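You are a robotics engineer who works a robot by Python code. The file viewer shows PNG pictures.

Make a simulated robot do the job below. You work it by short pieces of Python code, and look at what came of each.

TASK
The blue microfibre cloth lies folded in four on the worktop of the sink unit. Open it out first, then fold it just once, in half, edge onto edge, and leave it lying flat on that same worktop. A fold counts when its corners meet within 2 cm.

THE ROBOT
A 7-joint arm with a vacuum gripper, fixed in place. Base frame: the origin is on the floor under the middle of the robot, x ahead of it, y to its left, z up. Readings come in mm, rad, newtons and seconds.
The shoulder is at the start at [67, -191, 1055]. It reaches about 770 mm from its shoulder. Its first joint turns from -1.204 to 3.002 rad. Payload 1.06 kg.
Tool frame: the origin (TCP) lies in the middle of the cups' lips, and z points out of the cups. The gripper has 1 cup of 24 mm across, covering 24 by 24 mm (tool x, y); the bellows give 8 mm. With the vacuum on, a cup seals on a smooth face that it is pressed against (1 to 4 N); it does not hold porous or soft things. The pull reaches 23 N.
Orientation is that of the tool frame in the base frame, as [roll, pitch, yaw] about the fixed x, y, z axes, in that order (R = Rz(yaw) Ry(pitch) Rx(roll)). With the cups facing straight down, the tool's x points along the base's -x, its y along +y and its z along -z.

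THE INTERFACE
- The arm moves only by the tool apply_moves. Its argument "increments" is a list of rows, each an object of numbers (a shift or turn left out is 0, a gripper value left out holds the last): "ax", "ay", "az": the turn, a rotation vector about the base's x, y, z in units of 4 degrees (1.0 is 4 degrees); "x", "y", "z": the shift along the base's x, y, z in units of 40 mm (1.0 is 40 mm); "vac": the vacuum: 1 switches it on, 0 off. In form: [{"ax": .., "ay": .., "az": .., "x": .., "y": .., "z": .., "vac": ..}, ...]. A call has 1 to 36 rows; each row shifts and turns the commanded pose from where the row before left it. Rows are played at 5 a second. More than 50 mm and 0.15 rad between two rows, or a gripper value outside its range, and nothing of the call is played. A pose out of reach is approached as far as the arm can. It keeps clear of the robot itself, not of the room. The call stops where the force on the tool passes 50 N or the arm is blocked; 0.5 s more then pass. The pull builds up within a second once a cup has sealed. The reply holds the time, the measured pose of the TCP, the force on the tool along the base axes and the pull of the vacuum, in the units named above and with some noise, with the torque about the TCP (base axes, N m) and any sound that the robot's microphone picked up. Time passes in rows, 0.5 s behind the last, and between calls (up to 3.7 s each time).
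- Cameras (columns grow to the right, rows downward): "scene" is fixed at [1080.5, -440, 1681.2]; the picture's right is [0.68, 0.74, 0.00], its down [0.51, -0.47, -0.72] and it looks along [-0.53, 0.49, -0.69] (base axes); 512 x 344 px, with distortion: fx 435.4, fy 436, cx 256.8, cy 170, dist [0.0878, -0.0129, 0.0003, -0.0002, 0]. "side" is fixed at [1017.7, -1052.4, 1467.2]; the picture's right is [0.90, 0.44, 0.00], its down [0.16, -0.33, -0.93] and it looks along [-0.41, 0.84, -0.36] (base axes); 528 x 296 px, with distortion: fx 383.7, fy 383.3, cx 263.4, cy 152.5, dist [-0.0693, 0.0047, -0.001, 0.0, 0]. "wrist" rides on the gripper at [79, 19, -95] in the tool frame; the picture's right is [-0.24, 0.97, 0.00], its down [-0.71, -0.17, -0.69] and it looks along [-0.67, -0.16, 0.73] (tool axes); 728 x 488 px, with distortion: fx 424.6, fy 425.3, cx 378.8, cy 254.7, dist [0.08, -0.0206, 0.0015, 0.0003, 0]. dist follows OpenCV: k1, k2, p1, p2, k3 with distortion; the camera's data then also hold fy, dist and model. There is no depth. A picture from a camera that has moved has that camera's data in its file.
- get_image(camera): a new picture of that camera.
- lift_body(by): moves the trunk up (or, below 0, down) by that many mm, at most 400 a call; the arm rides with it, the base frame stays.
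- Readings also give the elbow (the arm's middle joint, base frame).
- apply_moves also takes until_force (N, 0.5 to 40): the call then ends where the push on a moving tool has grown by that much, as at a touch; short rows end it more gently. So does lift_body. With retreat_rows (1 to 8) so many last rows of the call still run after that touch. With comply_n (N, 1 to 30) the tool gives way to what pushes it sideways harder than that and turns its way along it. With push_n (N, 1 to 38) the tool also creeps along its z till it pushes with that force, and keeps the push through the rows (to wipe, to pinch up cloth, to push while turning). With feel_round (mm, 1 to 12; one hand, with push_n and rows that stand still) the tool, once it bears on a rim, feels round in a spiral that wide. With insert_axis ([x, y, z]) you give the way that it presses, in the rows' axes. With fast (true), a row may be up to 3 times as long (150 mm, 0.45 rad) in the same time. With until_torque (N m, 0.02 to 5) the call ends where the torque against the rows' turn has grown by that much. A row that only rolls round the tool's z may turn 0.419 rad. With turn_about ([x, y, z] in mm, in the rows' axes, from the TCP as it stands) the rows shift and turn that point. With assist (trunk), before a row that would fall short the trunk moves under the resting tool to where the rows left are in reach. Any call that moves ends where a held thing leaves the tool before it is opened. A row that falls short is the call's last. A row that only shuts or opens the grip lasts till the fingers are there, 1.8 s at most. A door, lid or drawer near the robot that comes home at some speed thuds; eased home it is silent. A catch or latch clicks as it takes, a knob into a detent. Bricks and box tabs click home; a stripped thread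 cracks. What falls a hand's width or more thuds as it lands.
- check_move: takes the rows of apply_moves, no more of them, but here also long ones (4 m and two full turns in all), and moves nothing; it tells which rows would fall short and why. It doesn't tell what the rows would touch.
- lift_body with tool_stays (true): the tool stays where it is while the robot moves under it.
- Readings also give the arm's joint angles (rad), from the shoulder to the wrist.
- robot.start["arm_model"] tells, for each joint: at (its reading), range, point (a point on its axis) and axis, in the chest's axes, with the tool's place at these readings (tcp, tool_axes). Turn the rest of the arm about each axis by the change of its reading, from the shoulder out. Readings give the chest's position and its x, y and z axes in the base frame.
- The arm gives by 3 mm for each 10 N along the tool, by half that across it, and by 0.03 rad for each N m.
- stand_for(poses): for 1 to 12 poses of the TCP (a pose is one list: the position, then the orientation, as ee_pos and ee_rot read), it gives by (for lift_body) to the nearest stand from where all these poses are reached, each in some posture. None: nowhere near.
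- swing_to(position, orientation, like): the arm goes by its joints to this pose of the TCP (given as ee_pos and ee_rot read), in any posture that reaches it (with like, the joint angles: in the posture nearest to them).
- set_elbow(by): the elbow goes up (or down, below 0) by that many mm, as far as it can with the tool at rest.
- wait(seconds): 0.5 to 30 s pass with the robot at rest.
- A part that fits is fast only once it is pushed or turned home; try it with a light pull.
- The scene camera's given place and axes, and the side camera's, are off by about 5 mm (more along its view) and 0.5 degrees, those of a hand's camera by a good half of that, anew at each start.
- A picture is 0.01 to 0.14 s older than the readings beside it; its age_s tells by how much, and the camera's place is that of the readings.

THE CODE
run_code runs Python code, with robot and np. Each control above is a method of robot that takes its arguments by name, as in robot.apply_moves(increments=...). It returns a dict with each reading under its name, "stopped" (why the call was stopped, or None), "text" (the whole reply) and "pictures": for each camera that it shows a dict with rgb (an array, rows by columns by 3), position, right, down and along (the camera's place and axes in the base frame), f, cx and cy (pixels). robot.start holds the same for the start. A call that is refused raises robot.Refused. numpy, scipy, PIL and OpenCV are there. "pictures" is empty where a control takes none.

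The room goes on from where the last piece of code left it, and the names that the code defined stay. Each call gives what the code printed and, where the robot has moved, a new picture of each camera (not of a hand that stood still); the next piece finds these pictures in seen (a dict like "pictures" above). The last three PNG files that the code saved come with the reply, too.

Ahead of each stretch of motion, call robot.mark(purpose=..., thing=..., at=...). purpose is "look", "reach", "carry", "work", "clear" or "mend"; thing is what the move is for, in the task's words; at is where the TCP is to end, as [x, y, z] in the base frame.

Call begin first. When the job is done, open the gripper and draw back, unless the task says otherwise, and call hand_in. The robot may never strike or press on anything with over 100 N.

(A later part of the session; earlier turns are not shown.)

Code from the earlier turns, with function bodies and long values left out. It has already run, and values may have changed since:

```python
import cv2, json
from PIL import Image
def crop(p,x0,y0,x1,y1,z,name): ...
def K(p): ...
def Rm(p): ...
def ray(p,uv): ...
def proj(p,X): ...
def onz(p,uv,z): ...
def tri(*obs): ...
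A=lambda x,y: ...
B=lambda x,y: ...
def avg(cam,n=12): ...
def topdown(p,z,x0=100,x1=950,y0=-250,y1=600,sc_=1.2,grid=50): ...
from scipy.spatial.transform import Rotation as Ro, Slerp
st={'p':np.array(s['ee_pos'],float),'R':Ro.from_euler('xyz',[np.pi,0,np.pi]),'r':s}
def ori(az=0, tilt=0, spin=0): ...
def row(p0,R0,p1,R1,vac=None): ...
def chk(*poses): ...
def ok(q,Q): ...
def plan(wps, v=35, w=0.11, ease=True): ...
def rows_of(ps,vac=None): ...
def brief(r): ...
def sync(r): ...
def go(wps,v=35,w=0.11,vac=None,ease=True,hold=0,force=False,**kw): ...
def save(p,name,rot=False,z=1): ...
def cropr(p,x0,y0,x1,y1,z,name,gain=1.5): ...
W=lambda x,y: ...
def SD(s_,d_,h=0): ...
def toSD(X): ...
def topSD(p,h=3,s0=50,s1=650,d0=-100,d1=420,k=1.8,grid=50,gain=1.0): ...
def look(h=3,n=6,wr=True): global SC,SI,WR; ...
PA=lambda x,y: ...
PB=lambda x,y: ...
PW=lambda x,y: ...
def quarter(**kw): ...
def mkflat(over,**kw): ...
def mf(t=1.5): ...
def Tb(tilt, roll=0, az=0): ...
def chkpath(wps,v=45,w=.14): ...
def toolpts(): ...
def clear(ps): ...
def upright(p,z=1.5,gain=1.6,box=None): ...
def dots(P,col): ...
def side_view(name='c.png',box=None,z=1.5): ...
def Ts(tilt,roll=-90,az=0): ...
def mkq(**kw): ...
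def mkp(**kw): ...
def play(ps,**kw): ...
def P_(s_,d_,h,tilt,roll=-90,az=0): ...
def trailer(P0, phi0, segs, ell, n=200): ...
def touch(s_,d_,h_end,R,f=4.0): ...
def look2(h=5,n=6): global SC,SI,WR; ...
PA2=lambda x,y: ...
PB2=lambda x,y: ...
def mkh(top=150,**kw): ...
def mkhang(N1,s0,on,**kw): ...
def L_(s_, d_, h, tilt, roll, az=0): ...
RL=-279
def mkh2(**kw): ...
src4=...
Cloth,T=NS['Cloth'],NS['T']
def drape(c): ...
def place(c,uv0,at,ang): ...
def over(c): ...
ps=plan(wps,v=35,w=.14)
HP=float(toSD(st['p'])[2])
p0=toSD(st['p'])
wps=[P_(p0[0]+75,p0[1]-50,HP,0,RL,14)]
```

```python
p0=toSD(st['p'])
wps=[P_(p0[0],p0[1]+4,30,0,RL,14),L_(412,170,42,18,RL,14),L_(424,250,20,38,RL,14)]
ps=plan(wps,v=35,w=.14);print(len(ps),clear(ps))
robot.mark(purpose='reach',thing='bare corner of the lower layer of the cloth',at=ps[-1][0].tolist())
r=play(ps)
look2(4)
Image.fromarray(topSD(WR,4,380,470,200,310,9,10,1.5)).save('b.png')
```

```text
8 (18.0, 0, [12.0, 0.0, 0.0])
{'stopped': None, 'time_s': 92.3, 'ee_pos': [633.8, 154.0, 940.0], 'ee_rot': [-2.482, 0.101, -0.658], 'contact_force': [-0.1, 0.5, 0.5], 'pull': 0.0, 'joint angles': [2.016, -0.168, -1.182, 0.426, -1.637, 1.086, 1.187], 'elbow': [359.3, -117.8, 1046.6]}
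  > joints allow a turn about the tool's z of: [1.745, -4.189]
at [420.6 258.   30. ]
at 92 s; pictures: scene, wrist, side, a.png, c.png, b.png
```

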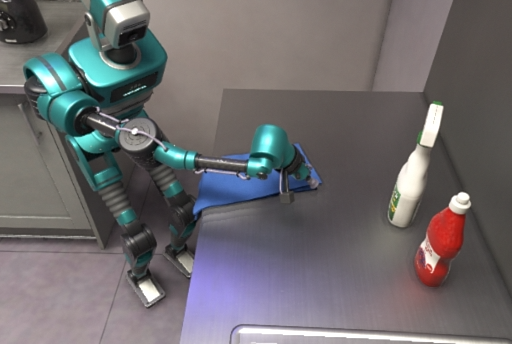

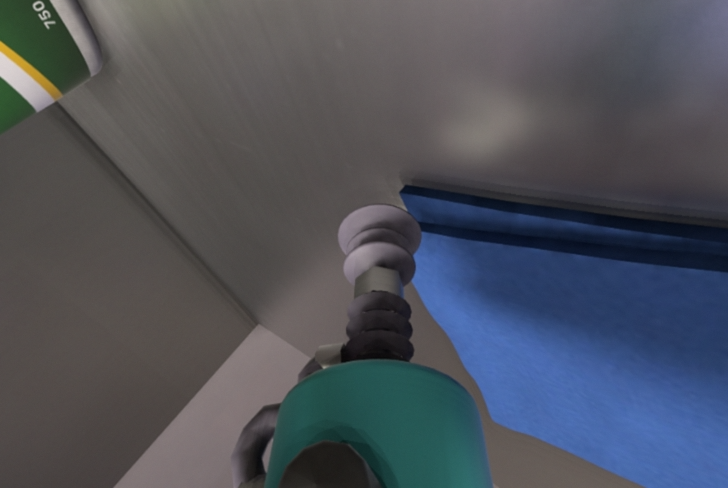

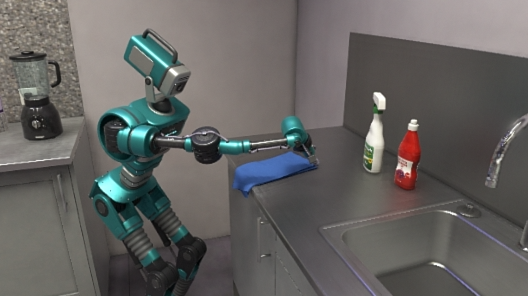

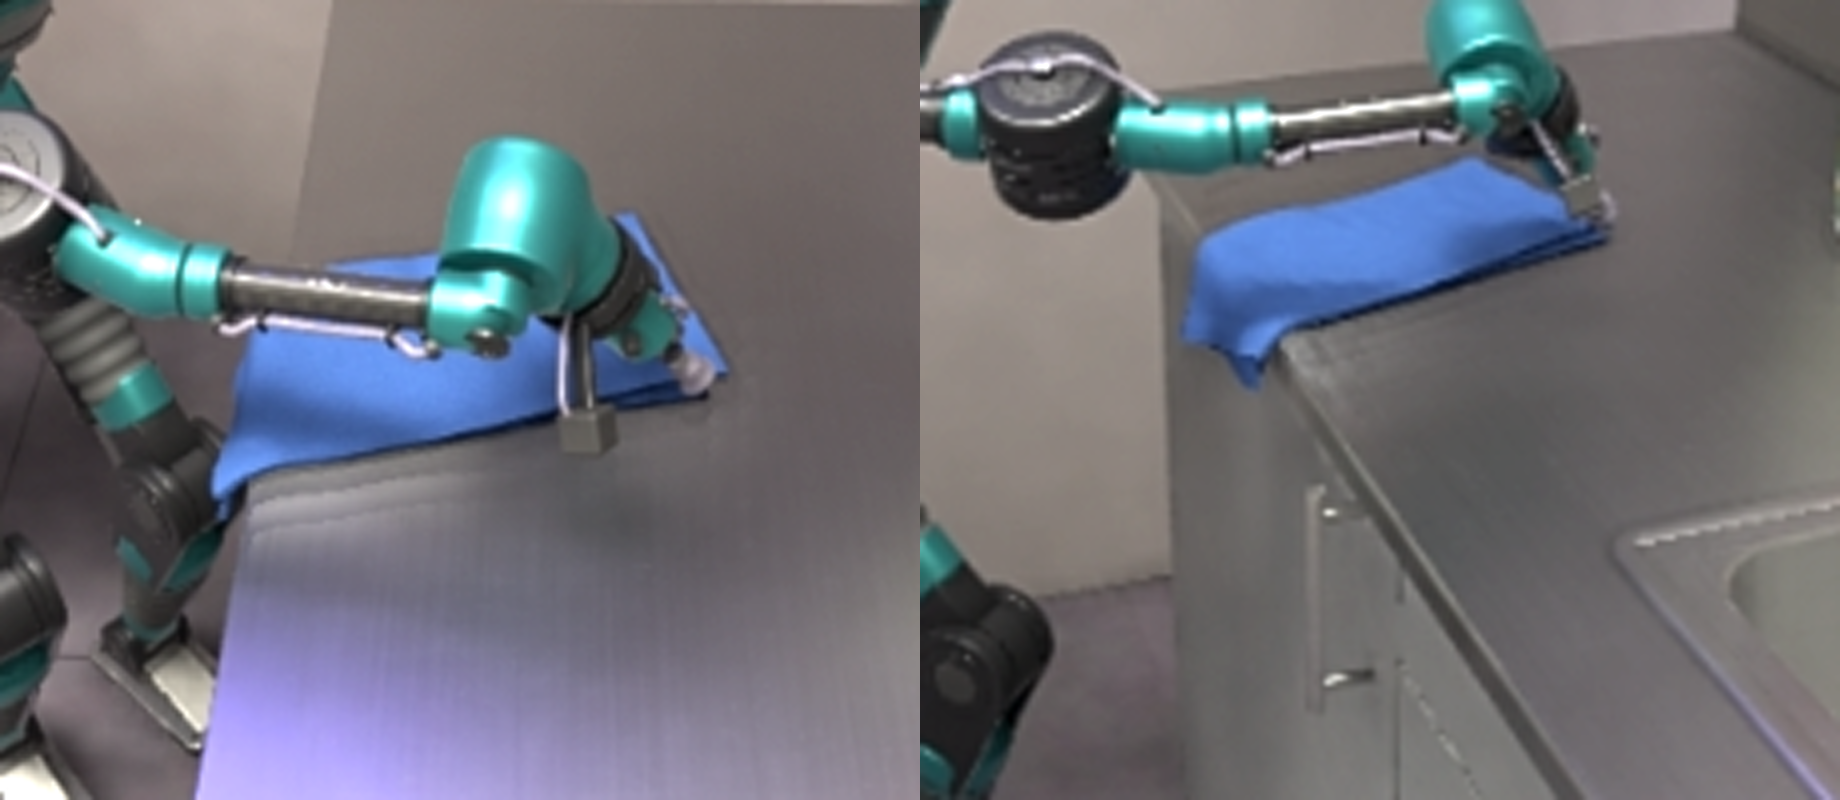

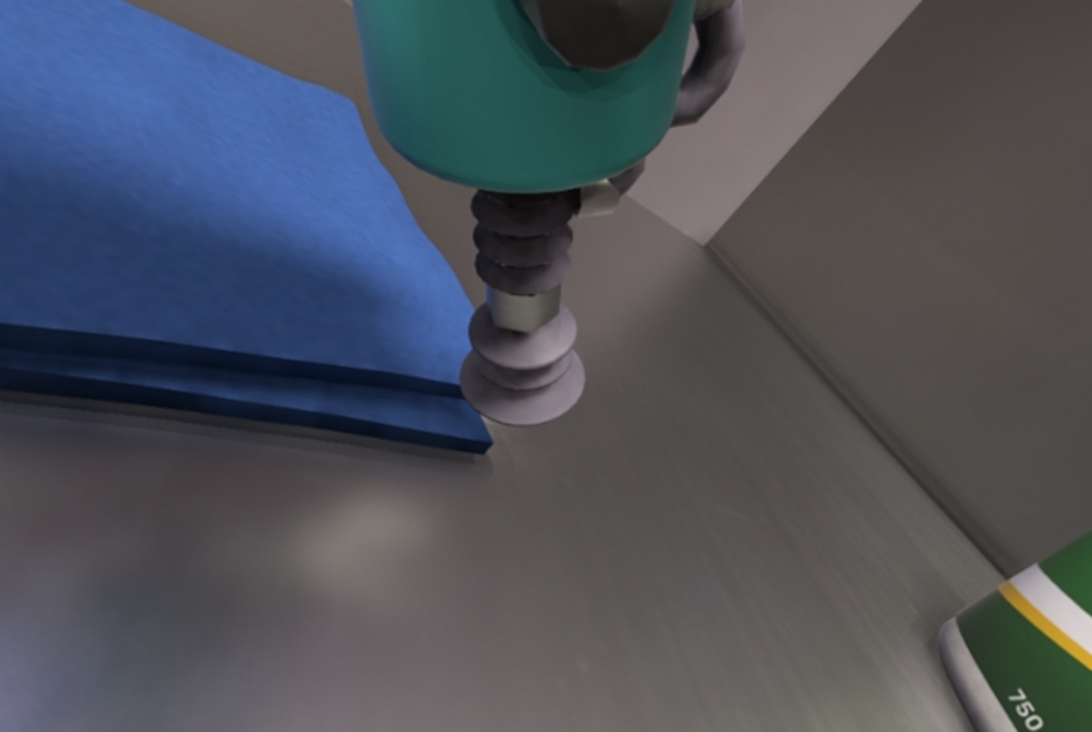

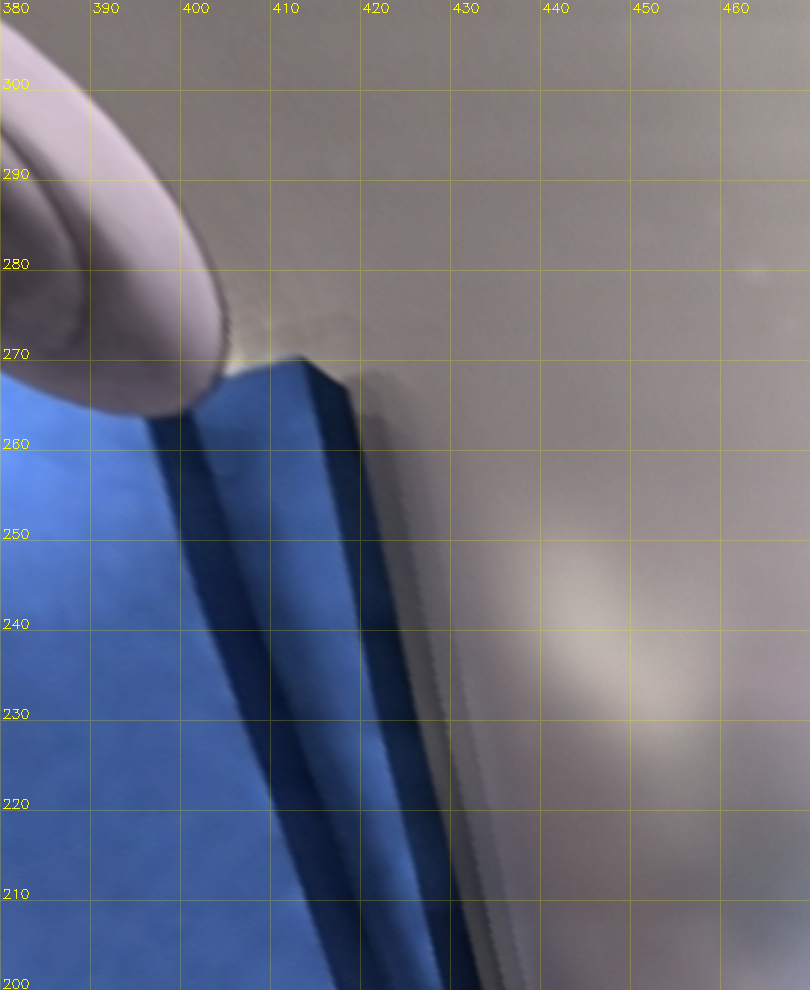

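```python
def WRc(p):
    q=dict(p);q['cx']=p['cx']+6.0;q['cy']=p['cy']+1.0;return q
wps=[L_(411,252,16,41,-245,-20),L_(410,252.5,10,42,-225,-40)]
ps=plan(wps,v=15,w=.14);print(len(ps),clear(ps))
robot.mark(purpose='reach',thing='bare corner of the lower layer of the cloth',at=ps[-1][0].tolist())
r=play(ps)
def lipnow():
    r=st['r'];R=Ro.from_euler('xyz',r['ee_rot']);an=np.linspace(0,2*np.pi,72);X=R.apply(np.stack([12*np.cos(an),12*np.sin(an),0*an],1))+r['ee_pos'];return X
look2(4);X=lipnow();print('lip',toSD(X[X[:,2].argmin()]))
im=topSD(WRc(WR),4.3,380,470,200,310,9,10,1.5)
for x in X:
    q=toSD(x);cv2.circle(im,(int((q[0]-380)*9),int((310-q[1])*9)),2,(255,0,0),-1)
Image.fromarray(im).save('b.png')
im=cv2.resize(WR['rgb'],None,fx=3,fy=3,interpolation=cv2.INTER_CUBIC)
for u in proj(WRc(WR),X):cv2.circle(im,tuple(((u+.5)*3).astype(int).tolist()),1,(255,0,0),-1)
Image.fromarray(np.clip(im[300:1050,750:1650]*1.5,0,255).astype('u1')[::-1,::-1]).save('c.png')
```

```text
6 (10.0, 5, [-8.0, 8.0, 0.0])
{'stopped': None, 'time_s': 93.9, 'ee_pos': [630.6, 156.5, 929.4], 'ee_rot': [-2.571, -0.485, -0.848], 'contact_force': [-0.3, 0.1, -0.9], 'pull': 0.1, 'joint angles': [2.162, -0.26, -1.555, 0.628, -2.077, 1.133, 1.702], 'elbow': [350.9, -84.6, 1077.5]}
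  > joints allow a turn about the tool's z of: [1.396, -4.712]
at [416.6 257.5  19.4]
lip [411.3 250.2  11.4]
at 94 s; pictures: scene, wrist, side, a.png, b.png, c.png
```

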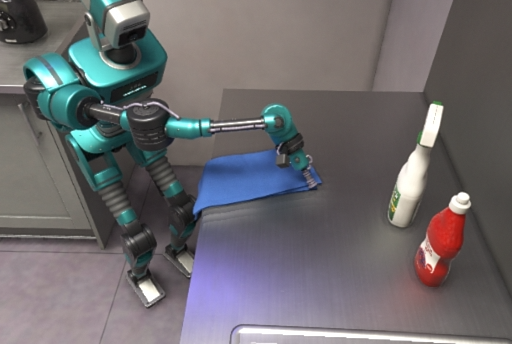

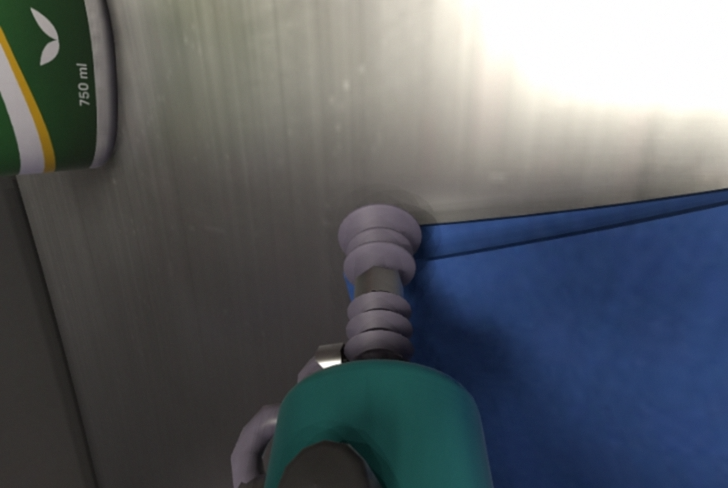

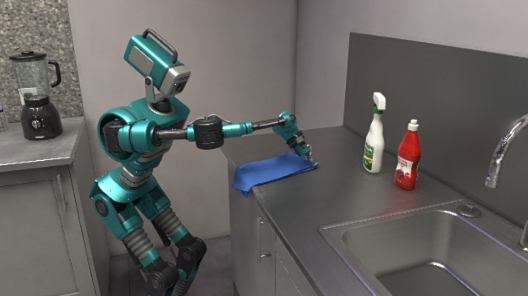

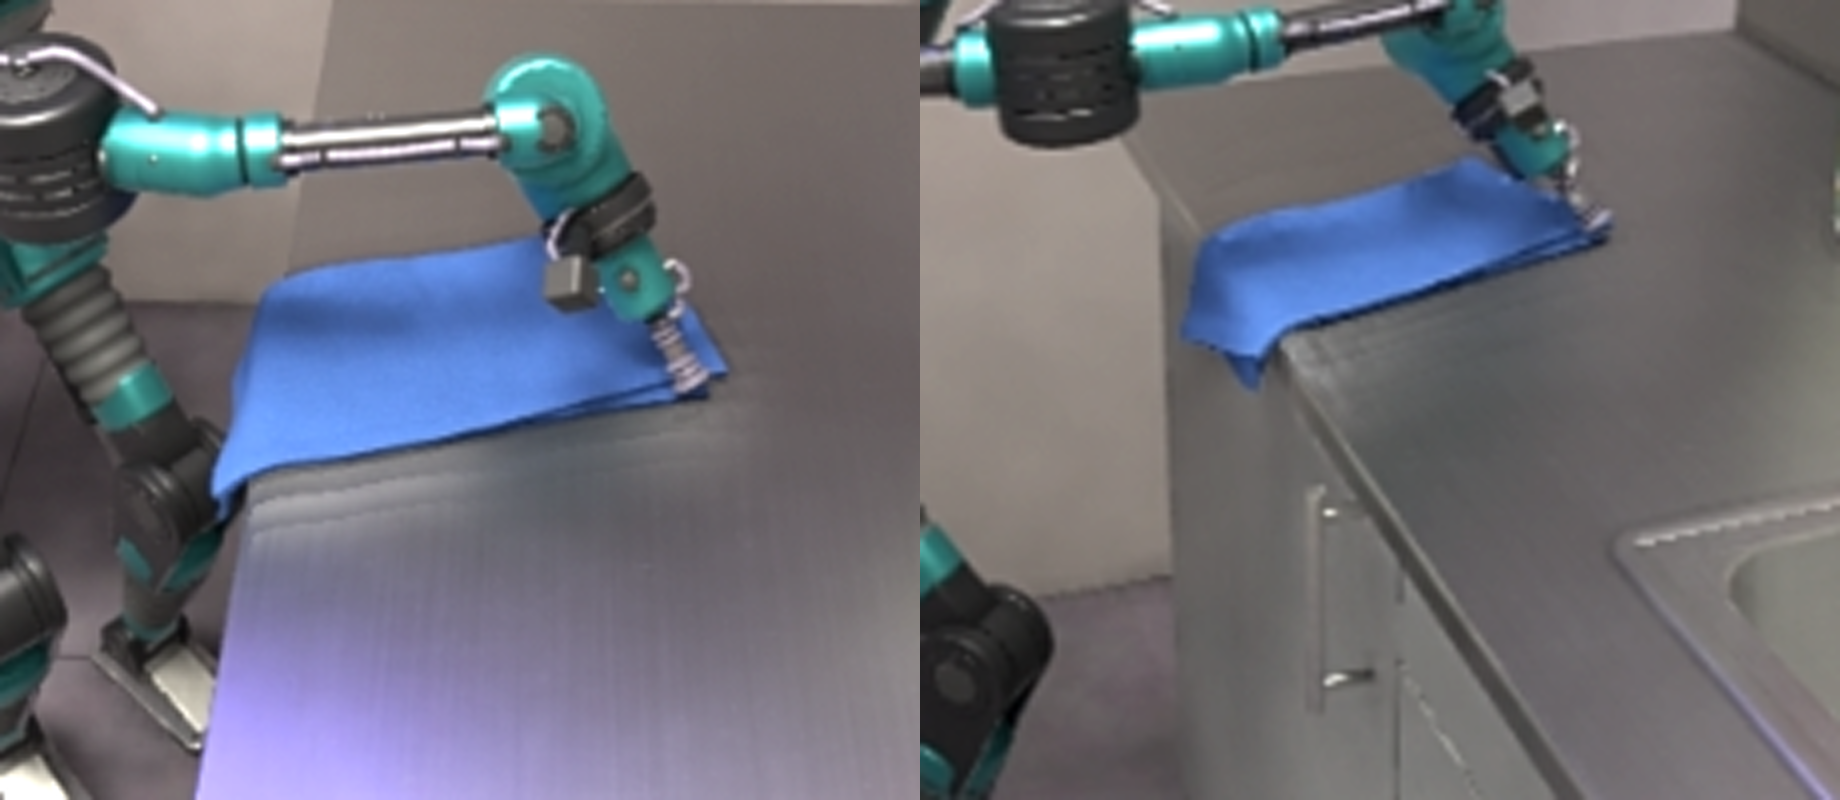

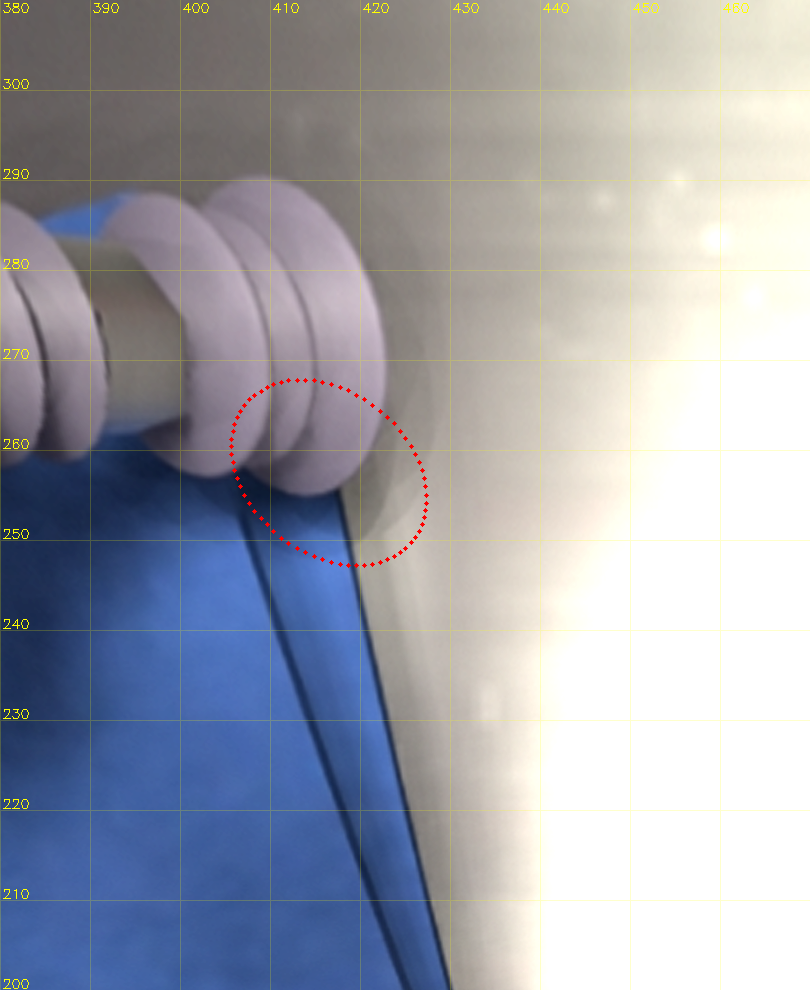

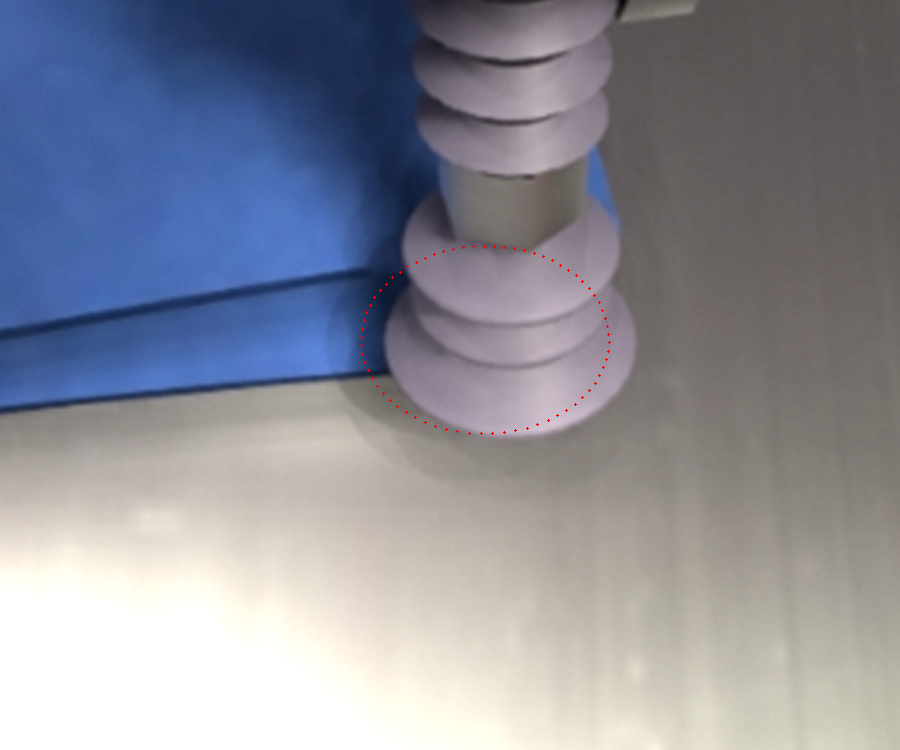

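```python
import inspect
look2(4)
print(lipnow())
```

```text
[[637.62238398 148.53836139 934.99450031]
 [637.1021881  147.77882319 934.46582915]
 [636.53110377 147.08754002 933.897511  ]
 [635.91360052 146.46992211 933.29399373]
 [635.25451113 145.93080317 932.66000068]
 [634.55899389 145.47440251 932.0004937 ]
 [633.83249215 145.10429211 931.32063433]
 [633.08069178 144.82336858 930.6257434 ]
 [632.30947663 144.63383051 929.92125936]
 [631.52488251 144.53716131 929.21269576]
 [630.73304993 144.53411755 928.50559807]
 [629.94017605 144.62472303 927.80550029]
 [629.15246619 144.80826866 927.11788163]
 [628.37608525 145.08331794 926.44812365]
 [627.61710945 145.44771824 925.80146809]
 [626.88147881 145.89861763 925.18297593]
 [626.17495065 146.43248721 924.5974877 ]
 [625.5030545  147.04514872 924.04958564]
 [624.87104885 147.73180727 923.54355782]
 [624.28388002 148.48708881 923.08336461]
 [623.74614339 149.30508225 922.67260763]
 [623.26204748 150.17938567 922.31450162]
 [622.835381   151.10315647 922.01184924]
 [622.46948318 152.06916489 921.76701916]
 [622.16721769 153.0698506  921.5819275 ]
 [621.93095015 154.09738188 921.45802286]
 [621.76252968 155.14371691 921.39627496]
 [621.6632744  156.20066669 921.39716705]
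 [621.63396112 157.25995916 921.46069217]
 [621.67481924 158.31330391 921.58635314]
 [621.785529   159.35245711 921.77316648]
 [621.96522395 160.36928596 922.01967014]
 [622.21249774 161.3558324  922.32393489]
 [622.52541509 162.30437537 922.68357944]
 [622.90152703 163.20749124 923.09578909]
 [623.33788995 164.05811189 923.55733774]
 [623.83108873 164.84958006 924.06461314]
 [624.37726342 165.57570145 924.61364517]
 [624.97213946 166.23079318 925.20013692]
 [625.61106114 166.80972825 925.8194983 ]
 [626.28902802 167.30797572 926.46688195]
 [627.00073411 167.72163613 927.13722124]
 [627.74060934 168.04747202 927.82526983]
 [628.50286317 168.28293328 928.52564282]
 [629.28152995 168.42617711 929.23285884]
 [630.07051554 168.47608244 929.94138297]
 [630.86364506 168.43225869 930.64567004]
 [631.6547112  168.29504883 931.34020806]
 [632.4375228  168.06552673 932.01956132]
 [633.20595329 167.74548869 932.67841295]
 [633.95398866 167.33743946 933.31160657]
 [634.67577453 166.84457258 933.91418655]
 [635.36566193 166.27074538 934.48143691]
 [636.01825157 165.62044886 935.00891813]
 [636.62843604 164.89877246 935.49250197]
 [637.19143982 164.11136427 935.92840371]
 [637.70285665 163.26438684 936.31321184]
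 [638.158684   162.36446891 936.64391472]
 [638.5553544  161.41865356 936.91792415]
 [638.88976336 160.43434308 937.13309562]
 [639.15929369 159.41924103 937.28774514]
 [639.36183593 158.38129196 937.38066235]
 [639.49580493 157.32861923 937.41112007]
 [639.5601522  156.26946143 937.3788799 ]
 [639.55437413 155.21210791 937.28419419]
 [639.47851593 154.16483389 937.12780396]
 [639.33317132 153.13583571 936.91093319]
 [639.11947779 152.13316668 936.63527918]
 [638.83910781 151.16467404 936.30299931]
 [638.49425563 150.23793755 935.9166941 ]
 [638.0876202  149.3602102  935.47938693]
 [637.62238398 148.53836139 934.99450031]]
at 94 s; pictures: a.png, b.png, c.png
```

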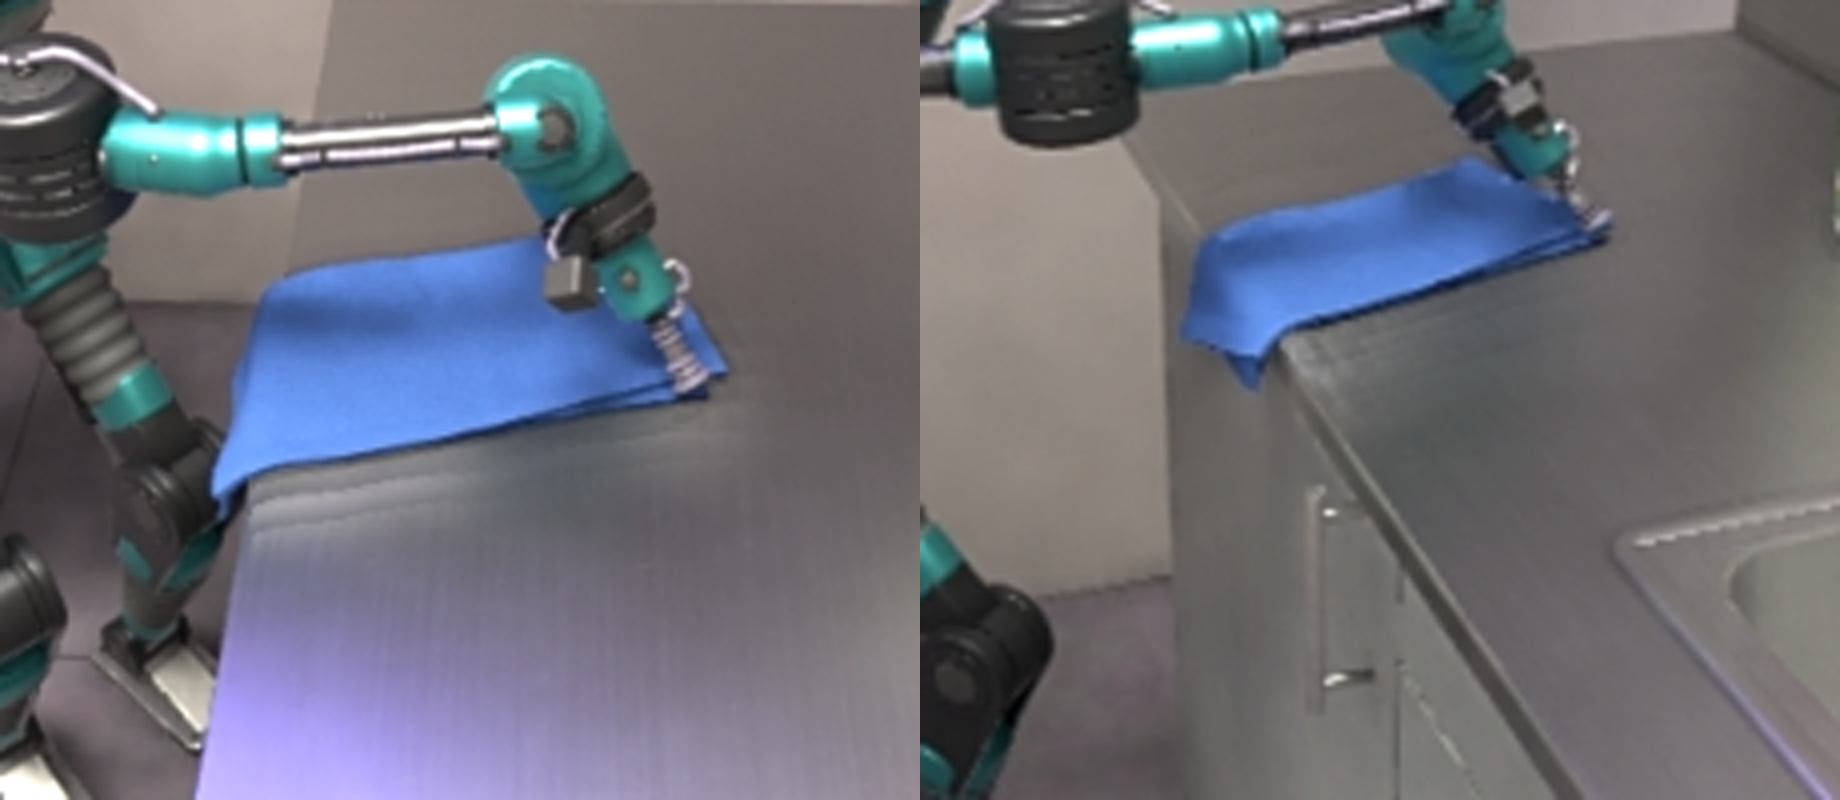

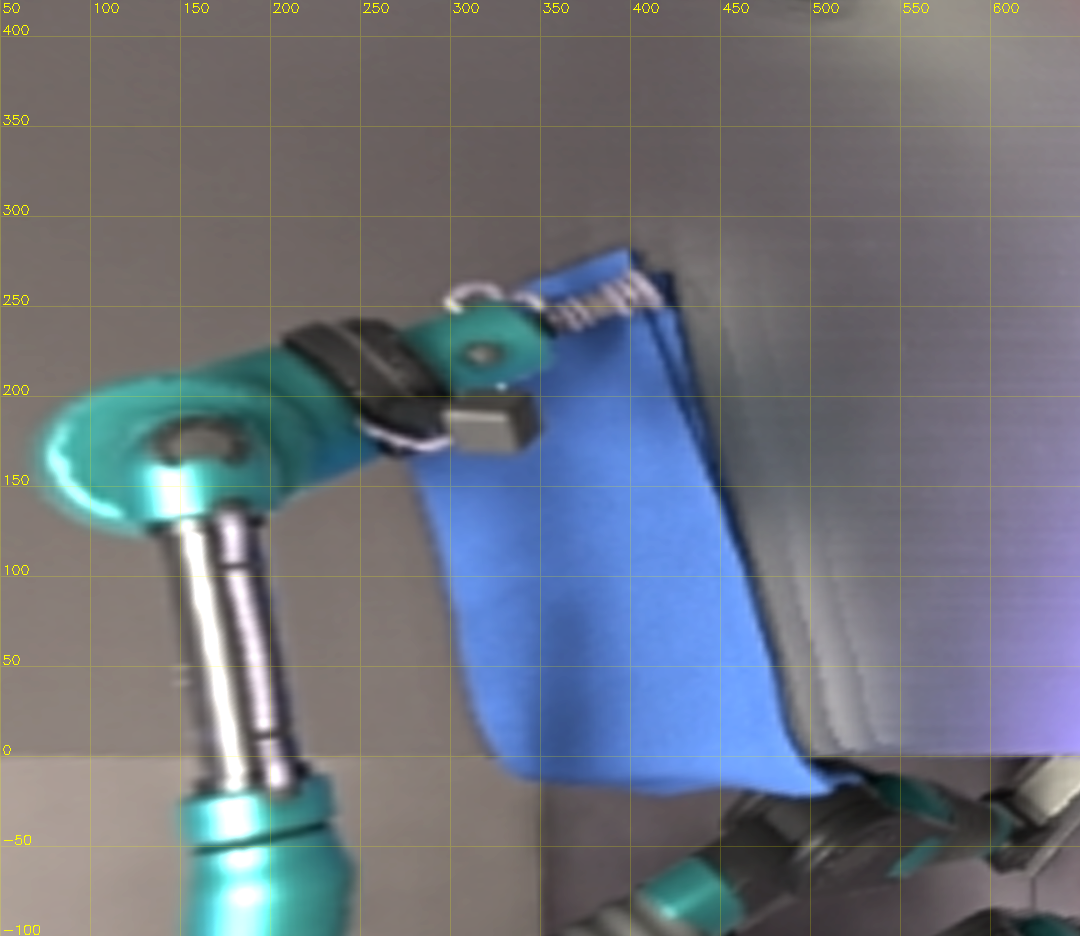

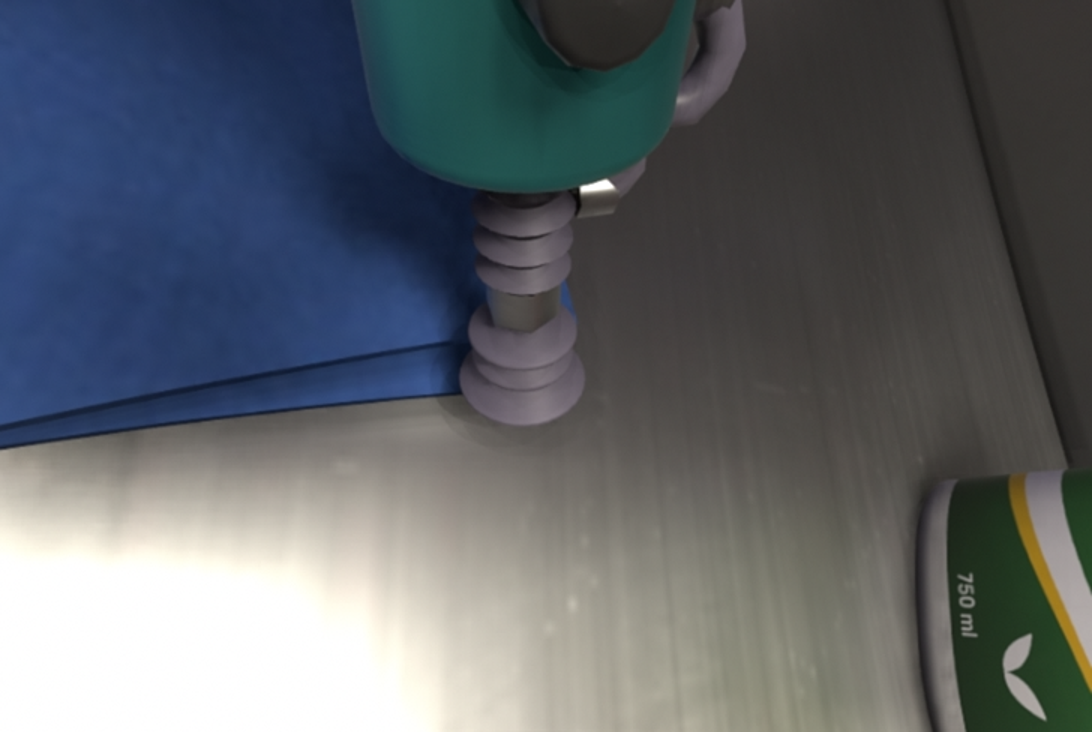

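```python
print(src4)
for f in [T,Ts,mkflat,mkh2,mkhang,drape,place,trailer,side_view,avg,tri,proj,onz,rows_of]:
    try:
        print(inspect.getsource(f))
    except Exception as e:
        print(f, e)
import time
import os;print(os.cpu_count())
import shutil;print(shutil.which('gcc'),shutil.which('cc'),shutil.which('g++'))
```

```text
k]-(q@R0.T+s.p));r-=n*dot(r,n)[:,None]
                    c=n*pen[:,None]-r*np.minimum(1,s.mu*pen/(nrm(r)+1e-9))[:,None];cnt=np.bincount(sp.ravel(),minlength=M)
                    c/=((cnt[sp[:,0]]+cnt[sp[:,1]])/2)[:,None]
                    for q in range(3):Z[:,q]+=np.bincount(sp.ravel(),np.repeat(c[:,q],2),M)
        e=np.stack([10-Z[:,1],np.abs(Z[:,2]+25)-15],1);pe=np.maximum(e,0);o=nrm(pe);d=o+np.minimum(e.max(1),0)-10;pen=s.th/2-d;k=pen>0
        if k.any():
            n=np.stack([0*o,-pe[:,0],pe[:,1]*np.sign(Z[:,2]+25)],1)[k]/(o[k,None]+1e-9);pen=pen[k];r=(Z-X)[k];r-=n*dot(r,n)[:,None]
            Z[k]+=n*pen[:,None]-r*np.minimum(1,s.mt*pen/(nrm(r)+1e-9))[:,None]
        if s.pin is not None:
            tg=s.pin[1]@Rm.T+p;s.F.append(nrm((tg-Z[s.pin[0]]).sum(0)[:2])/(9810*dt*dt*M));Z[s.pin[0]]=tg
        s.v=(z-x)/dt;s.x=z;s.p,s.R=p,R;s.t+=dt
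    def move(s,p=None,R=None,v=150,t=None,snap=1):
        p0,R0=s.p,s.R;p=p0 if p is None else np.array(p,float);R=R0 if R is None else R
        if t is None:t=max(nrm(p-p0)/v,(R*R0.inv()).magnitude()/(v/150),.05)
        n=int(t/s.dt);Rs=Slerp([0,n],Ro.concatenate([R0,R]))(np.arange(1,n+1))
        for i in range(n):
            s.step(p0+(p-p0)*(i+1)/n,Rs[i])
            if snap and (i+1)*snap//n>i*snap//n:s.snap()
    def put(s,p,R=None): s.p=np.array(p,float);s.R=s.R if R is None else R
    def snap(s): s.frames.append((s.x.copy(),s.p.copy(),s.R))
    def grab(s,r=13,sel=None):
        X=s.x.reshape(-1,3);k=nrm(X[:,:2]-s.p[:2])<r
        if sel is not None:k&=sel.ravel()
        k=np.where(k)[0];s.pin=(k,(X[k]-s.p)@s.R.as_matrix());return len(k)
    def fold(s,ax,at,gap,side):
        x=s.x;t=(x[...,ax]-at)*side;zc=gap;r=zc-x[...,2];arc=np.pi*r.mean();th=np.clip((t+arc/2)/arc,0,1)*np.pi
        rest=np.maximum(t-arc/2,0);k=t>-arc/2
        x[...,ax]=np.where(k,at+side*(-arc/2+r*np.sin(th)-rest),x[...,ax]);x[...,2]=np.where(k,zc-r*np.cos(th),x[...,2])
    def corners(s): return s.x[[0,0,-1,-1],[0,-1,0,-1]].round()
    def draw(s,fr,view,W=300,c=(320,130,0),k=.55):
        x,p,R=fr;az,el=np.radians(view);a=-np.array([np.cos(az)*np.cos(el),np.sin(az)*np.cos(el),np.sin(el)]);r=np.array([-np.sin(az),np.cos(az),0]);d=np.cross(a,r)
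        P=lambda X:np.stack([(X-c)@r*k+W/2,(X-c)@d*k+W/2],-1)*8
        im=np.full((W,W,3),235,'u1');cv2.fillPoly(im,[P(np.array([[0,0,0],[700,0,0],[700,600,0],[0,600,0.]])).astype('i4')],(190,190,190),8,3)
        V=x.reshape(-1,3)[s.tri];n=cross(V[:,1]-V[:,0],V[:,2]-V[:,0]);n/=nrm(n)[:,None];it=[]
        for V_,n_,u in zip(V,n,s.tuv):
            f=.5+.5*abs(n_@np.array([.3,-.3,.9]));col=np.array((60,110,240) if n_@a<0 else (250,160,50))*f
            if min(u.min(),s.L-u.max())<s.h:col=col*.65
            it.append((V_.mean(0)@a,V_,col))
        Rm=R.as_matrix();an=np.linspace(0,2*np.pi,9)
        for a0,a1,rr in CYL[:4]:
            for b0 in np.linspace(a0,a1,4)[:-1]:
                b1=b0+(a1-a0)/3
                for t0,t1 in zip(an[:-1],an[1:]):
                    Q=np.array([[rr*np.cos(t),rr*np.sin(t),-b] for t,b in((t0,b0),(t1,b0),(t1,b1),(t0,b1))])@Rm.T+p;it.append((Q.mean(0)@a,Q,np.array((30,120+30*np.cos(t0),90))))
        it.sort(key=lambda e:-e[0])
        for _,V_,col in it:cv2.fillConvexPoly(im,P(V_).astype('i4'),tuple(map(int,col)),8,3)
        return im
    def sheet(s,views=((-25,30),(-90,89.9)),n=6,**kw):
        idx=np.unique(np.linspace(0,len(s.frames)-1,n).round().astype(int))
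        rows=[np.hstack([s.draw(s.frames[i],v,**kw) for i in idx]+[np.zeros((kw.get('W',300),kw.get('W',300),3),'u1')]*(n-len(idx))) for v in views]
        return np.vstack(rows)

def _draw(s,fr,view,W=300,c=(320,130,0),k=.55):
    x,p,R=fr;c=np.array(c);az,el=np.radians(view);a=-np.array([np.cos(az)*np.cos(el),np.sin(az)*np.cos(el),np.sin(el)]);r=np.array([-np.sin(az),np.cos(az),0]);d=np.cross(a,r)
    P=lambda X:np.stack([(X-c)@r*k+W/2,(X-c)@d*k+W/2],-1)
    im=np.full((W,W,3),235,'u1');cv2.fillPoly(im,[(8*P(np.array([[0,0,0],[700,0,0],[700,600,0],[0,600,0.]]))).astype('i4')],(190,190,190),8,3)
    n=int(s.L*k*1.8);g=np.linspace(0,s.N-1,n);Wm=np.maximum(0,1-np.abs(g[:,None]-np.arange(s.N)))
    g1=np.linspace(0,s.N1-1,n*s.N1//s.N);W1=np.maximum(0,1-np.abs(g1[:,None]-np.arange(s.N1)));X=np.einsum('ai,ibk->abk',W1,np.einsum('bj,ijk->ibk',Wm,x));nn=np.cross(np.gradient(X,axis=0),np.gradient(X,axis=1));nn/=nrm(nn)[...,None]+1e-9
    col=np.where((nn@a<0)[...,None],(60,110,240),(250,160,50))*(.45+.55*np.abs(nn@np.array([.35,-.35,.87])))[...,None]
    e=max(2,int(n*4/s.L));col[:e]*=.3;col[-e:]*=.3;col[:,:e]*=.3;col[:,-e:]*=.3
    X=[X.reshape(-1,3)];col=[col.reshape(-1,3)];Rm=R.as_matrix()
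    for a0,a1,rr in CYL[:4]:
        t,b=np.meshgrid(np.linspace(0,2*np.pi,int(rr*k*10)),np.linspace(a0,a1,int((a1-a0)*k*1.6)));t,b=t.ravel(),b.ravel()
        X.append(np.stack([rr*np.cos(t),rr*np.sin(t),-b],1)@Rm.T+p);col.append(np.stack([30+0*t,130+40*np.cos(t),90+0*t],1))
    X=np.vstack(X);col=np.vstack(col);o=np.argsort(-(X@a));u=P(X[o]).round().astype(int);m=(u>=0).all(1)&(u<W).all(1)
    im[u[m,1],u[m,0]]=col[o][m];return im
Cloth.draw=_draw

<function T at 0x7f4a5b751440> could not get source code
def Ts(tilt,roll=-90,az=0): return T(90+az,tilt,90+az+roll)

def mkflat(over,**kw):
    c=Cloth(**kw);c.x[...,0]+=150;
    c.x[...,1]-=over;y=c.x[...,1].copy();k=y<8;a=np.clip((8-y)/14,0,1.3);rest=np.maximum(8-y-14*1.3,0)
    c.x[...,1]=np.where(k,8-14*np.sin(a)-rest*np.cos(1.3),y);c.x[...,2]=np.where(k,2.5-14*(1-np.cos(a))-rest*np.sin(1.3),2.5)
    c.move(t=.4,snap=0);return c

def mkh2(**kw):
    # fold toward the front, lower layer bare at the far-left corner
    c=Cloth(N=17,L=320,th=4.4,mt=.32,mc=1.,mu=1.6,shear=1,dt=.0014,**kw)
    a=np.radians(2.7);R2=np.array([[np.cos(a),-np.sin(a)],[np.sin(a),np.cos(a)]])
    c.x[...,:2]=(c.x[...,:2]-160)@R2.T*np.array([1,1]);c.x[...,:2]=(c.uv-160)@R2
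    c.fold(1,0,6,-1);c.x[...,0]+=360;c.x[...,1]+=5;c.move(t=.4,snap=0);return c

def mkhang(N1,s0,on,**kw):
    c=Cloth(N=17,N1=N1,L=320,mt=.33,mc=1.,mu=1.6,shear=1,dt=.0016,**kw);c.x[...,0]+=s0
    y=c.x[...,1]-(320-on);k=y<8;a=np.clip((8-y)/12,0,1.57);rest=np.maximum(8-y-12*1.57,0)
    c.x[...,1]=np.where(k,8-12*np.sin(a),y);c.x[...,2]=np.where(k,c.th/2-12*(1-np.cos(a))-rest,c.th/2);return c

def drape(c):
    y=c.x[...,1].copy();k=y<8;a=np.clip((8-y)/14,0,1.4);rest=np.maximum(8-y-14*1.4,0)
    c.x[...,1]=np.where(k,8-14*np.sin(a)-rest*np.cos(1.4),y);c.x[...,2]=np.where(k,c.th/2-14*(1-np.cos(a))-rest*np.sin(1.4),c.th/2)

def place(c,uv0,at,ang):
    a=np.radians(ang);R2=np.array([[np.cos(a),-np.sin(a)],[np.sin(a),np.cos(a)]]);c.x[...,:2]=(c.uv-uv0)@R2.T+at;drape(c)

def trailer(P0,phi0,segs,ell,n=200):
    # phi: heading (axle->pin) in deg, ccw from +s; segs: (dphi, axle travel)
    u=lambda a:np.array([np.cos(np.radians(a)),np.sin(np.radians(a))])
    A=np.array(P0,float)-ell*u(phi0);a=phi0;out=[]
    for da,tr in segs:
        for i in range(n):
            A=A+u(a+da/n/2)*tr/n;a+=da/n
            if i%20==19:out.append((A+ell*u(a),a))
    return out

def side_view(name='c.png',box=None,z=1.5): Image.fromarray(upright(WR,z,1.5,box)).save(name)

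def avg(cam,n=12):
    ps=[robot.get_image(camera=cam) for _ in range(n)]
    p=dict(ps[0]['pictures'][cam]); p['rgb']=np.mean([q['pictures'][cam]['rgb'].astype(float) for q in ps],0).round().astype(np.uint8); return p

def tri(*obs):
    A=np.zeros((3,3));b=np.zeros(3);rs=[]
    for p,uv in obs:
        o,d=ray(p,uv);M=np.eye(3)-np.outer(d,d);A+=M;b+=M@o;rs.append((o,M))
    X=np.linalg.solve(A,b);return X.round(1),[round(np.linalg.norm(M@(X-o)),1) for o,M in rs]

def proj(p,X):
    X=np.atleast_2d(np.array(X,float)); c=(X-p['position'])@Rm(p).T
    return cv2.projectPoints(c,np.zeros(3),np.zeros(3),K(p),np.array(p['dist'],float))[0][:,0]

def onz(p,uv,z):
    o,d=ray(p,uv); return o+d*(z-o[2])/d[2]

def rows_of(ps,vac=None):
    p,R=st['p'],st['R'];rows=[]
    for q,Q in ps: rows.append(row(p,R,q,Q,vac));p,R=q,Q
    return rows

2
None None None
at 94 s; pictures: none, as the robot has not moved
```

```python
def lip():
    X=lipnow();return toSD(X[X[:,2].argmin()])
tg=L_(409.3,253.8,-1.5,42,-225,-40)
robot.mark(purpose='reach',thing='corner of the lower layer of the cloth',at=list(map(float,tg[0])))
ps=plan([tg],v=3,ease=False)
r=robot.apply_moves(increments=rows_of(ps)+[{'x':0}]*2,until_force=4.5);brief(r)
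print(r['text'])
st['r']=r
if r['stopped']: sync(r)
else: st['p'],st['R']=tg
print(lip())
look2(4)
```

```text
{'stopped': None, 'time_s': 95.2, 'ee_pos': [631.5, 159.8, 919.2], 'ee_rot': [-2.572, -0.484, -0.842], 'contact_force': [0.0, -0.3, 3.0], 'pull': 0.0, 'joint angles': [2.143, -0.276, -1.56, 0.602, -2.086, 1.114, 1.7], 'elbow': [347.8, -79.9, 1072.9]}
  > mean force: [0.03, -0.01, 3.26]
  > joints allow a turn about the tool's z of: [1.396, -4.712]
time_s: 95.2
ee_pos: [631.5, 159.8, 919.2]
ee_rot: [-2.572, -0.484, -0.842]
contact_force: [0.0, -0.3, 3.0]
mean force: [0.03, -0.01, 3.26]
wrist_torque: [0.0, 0.04, -0.02]
pull: 0.0
joint angles: [2.143, -0.276, -1.56, 0.602, -2.086, 1.114, 1.7]
elbow: [347.8, -79.9, 1072.9]
joints allow a turn about the tool's z of: [1.396, -4.712]
trunk travel left (down, up): [-352.0, 140.0]
chest position: [48.6, -0.3, 1065.8]
chest axes: [[0.8704, 0.0001, -0.4923], [0.0, 1.0, 0.0001], [0.4923, -0.0001, 0.8704]]
[409.6 253.2   1.2]
at 95 s; pictures: scene, wrist, side, a.png, b.png, c.png
```

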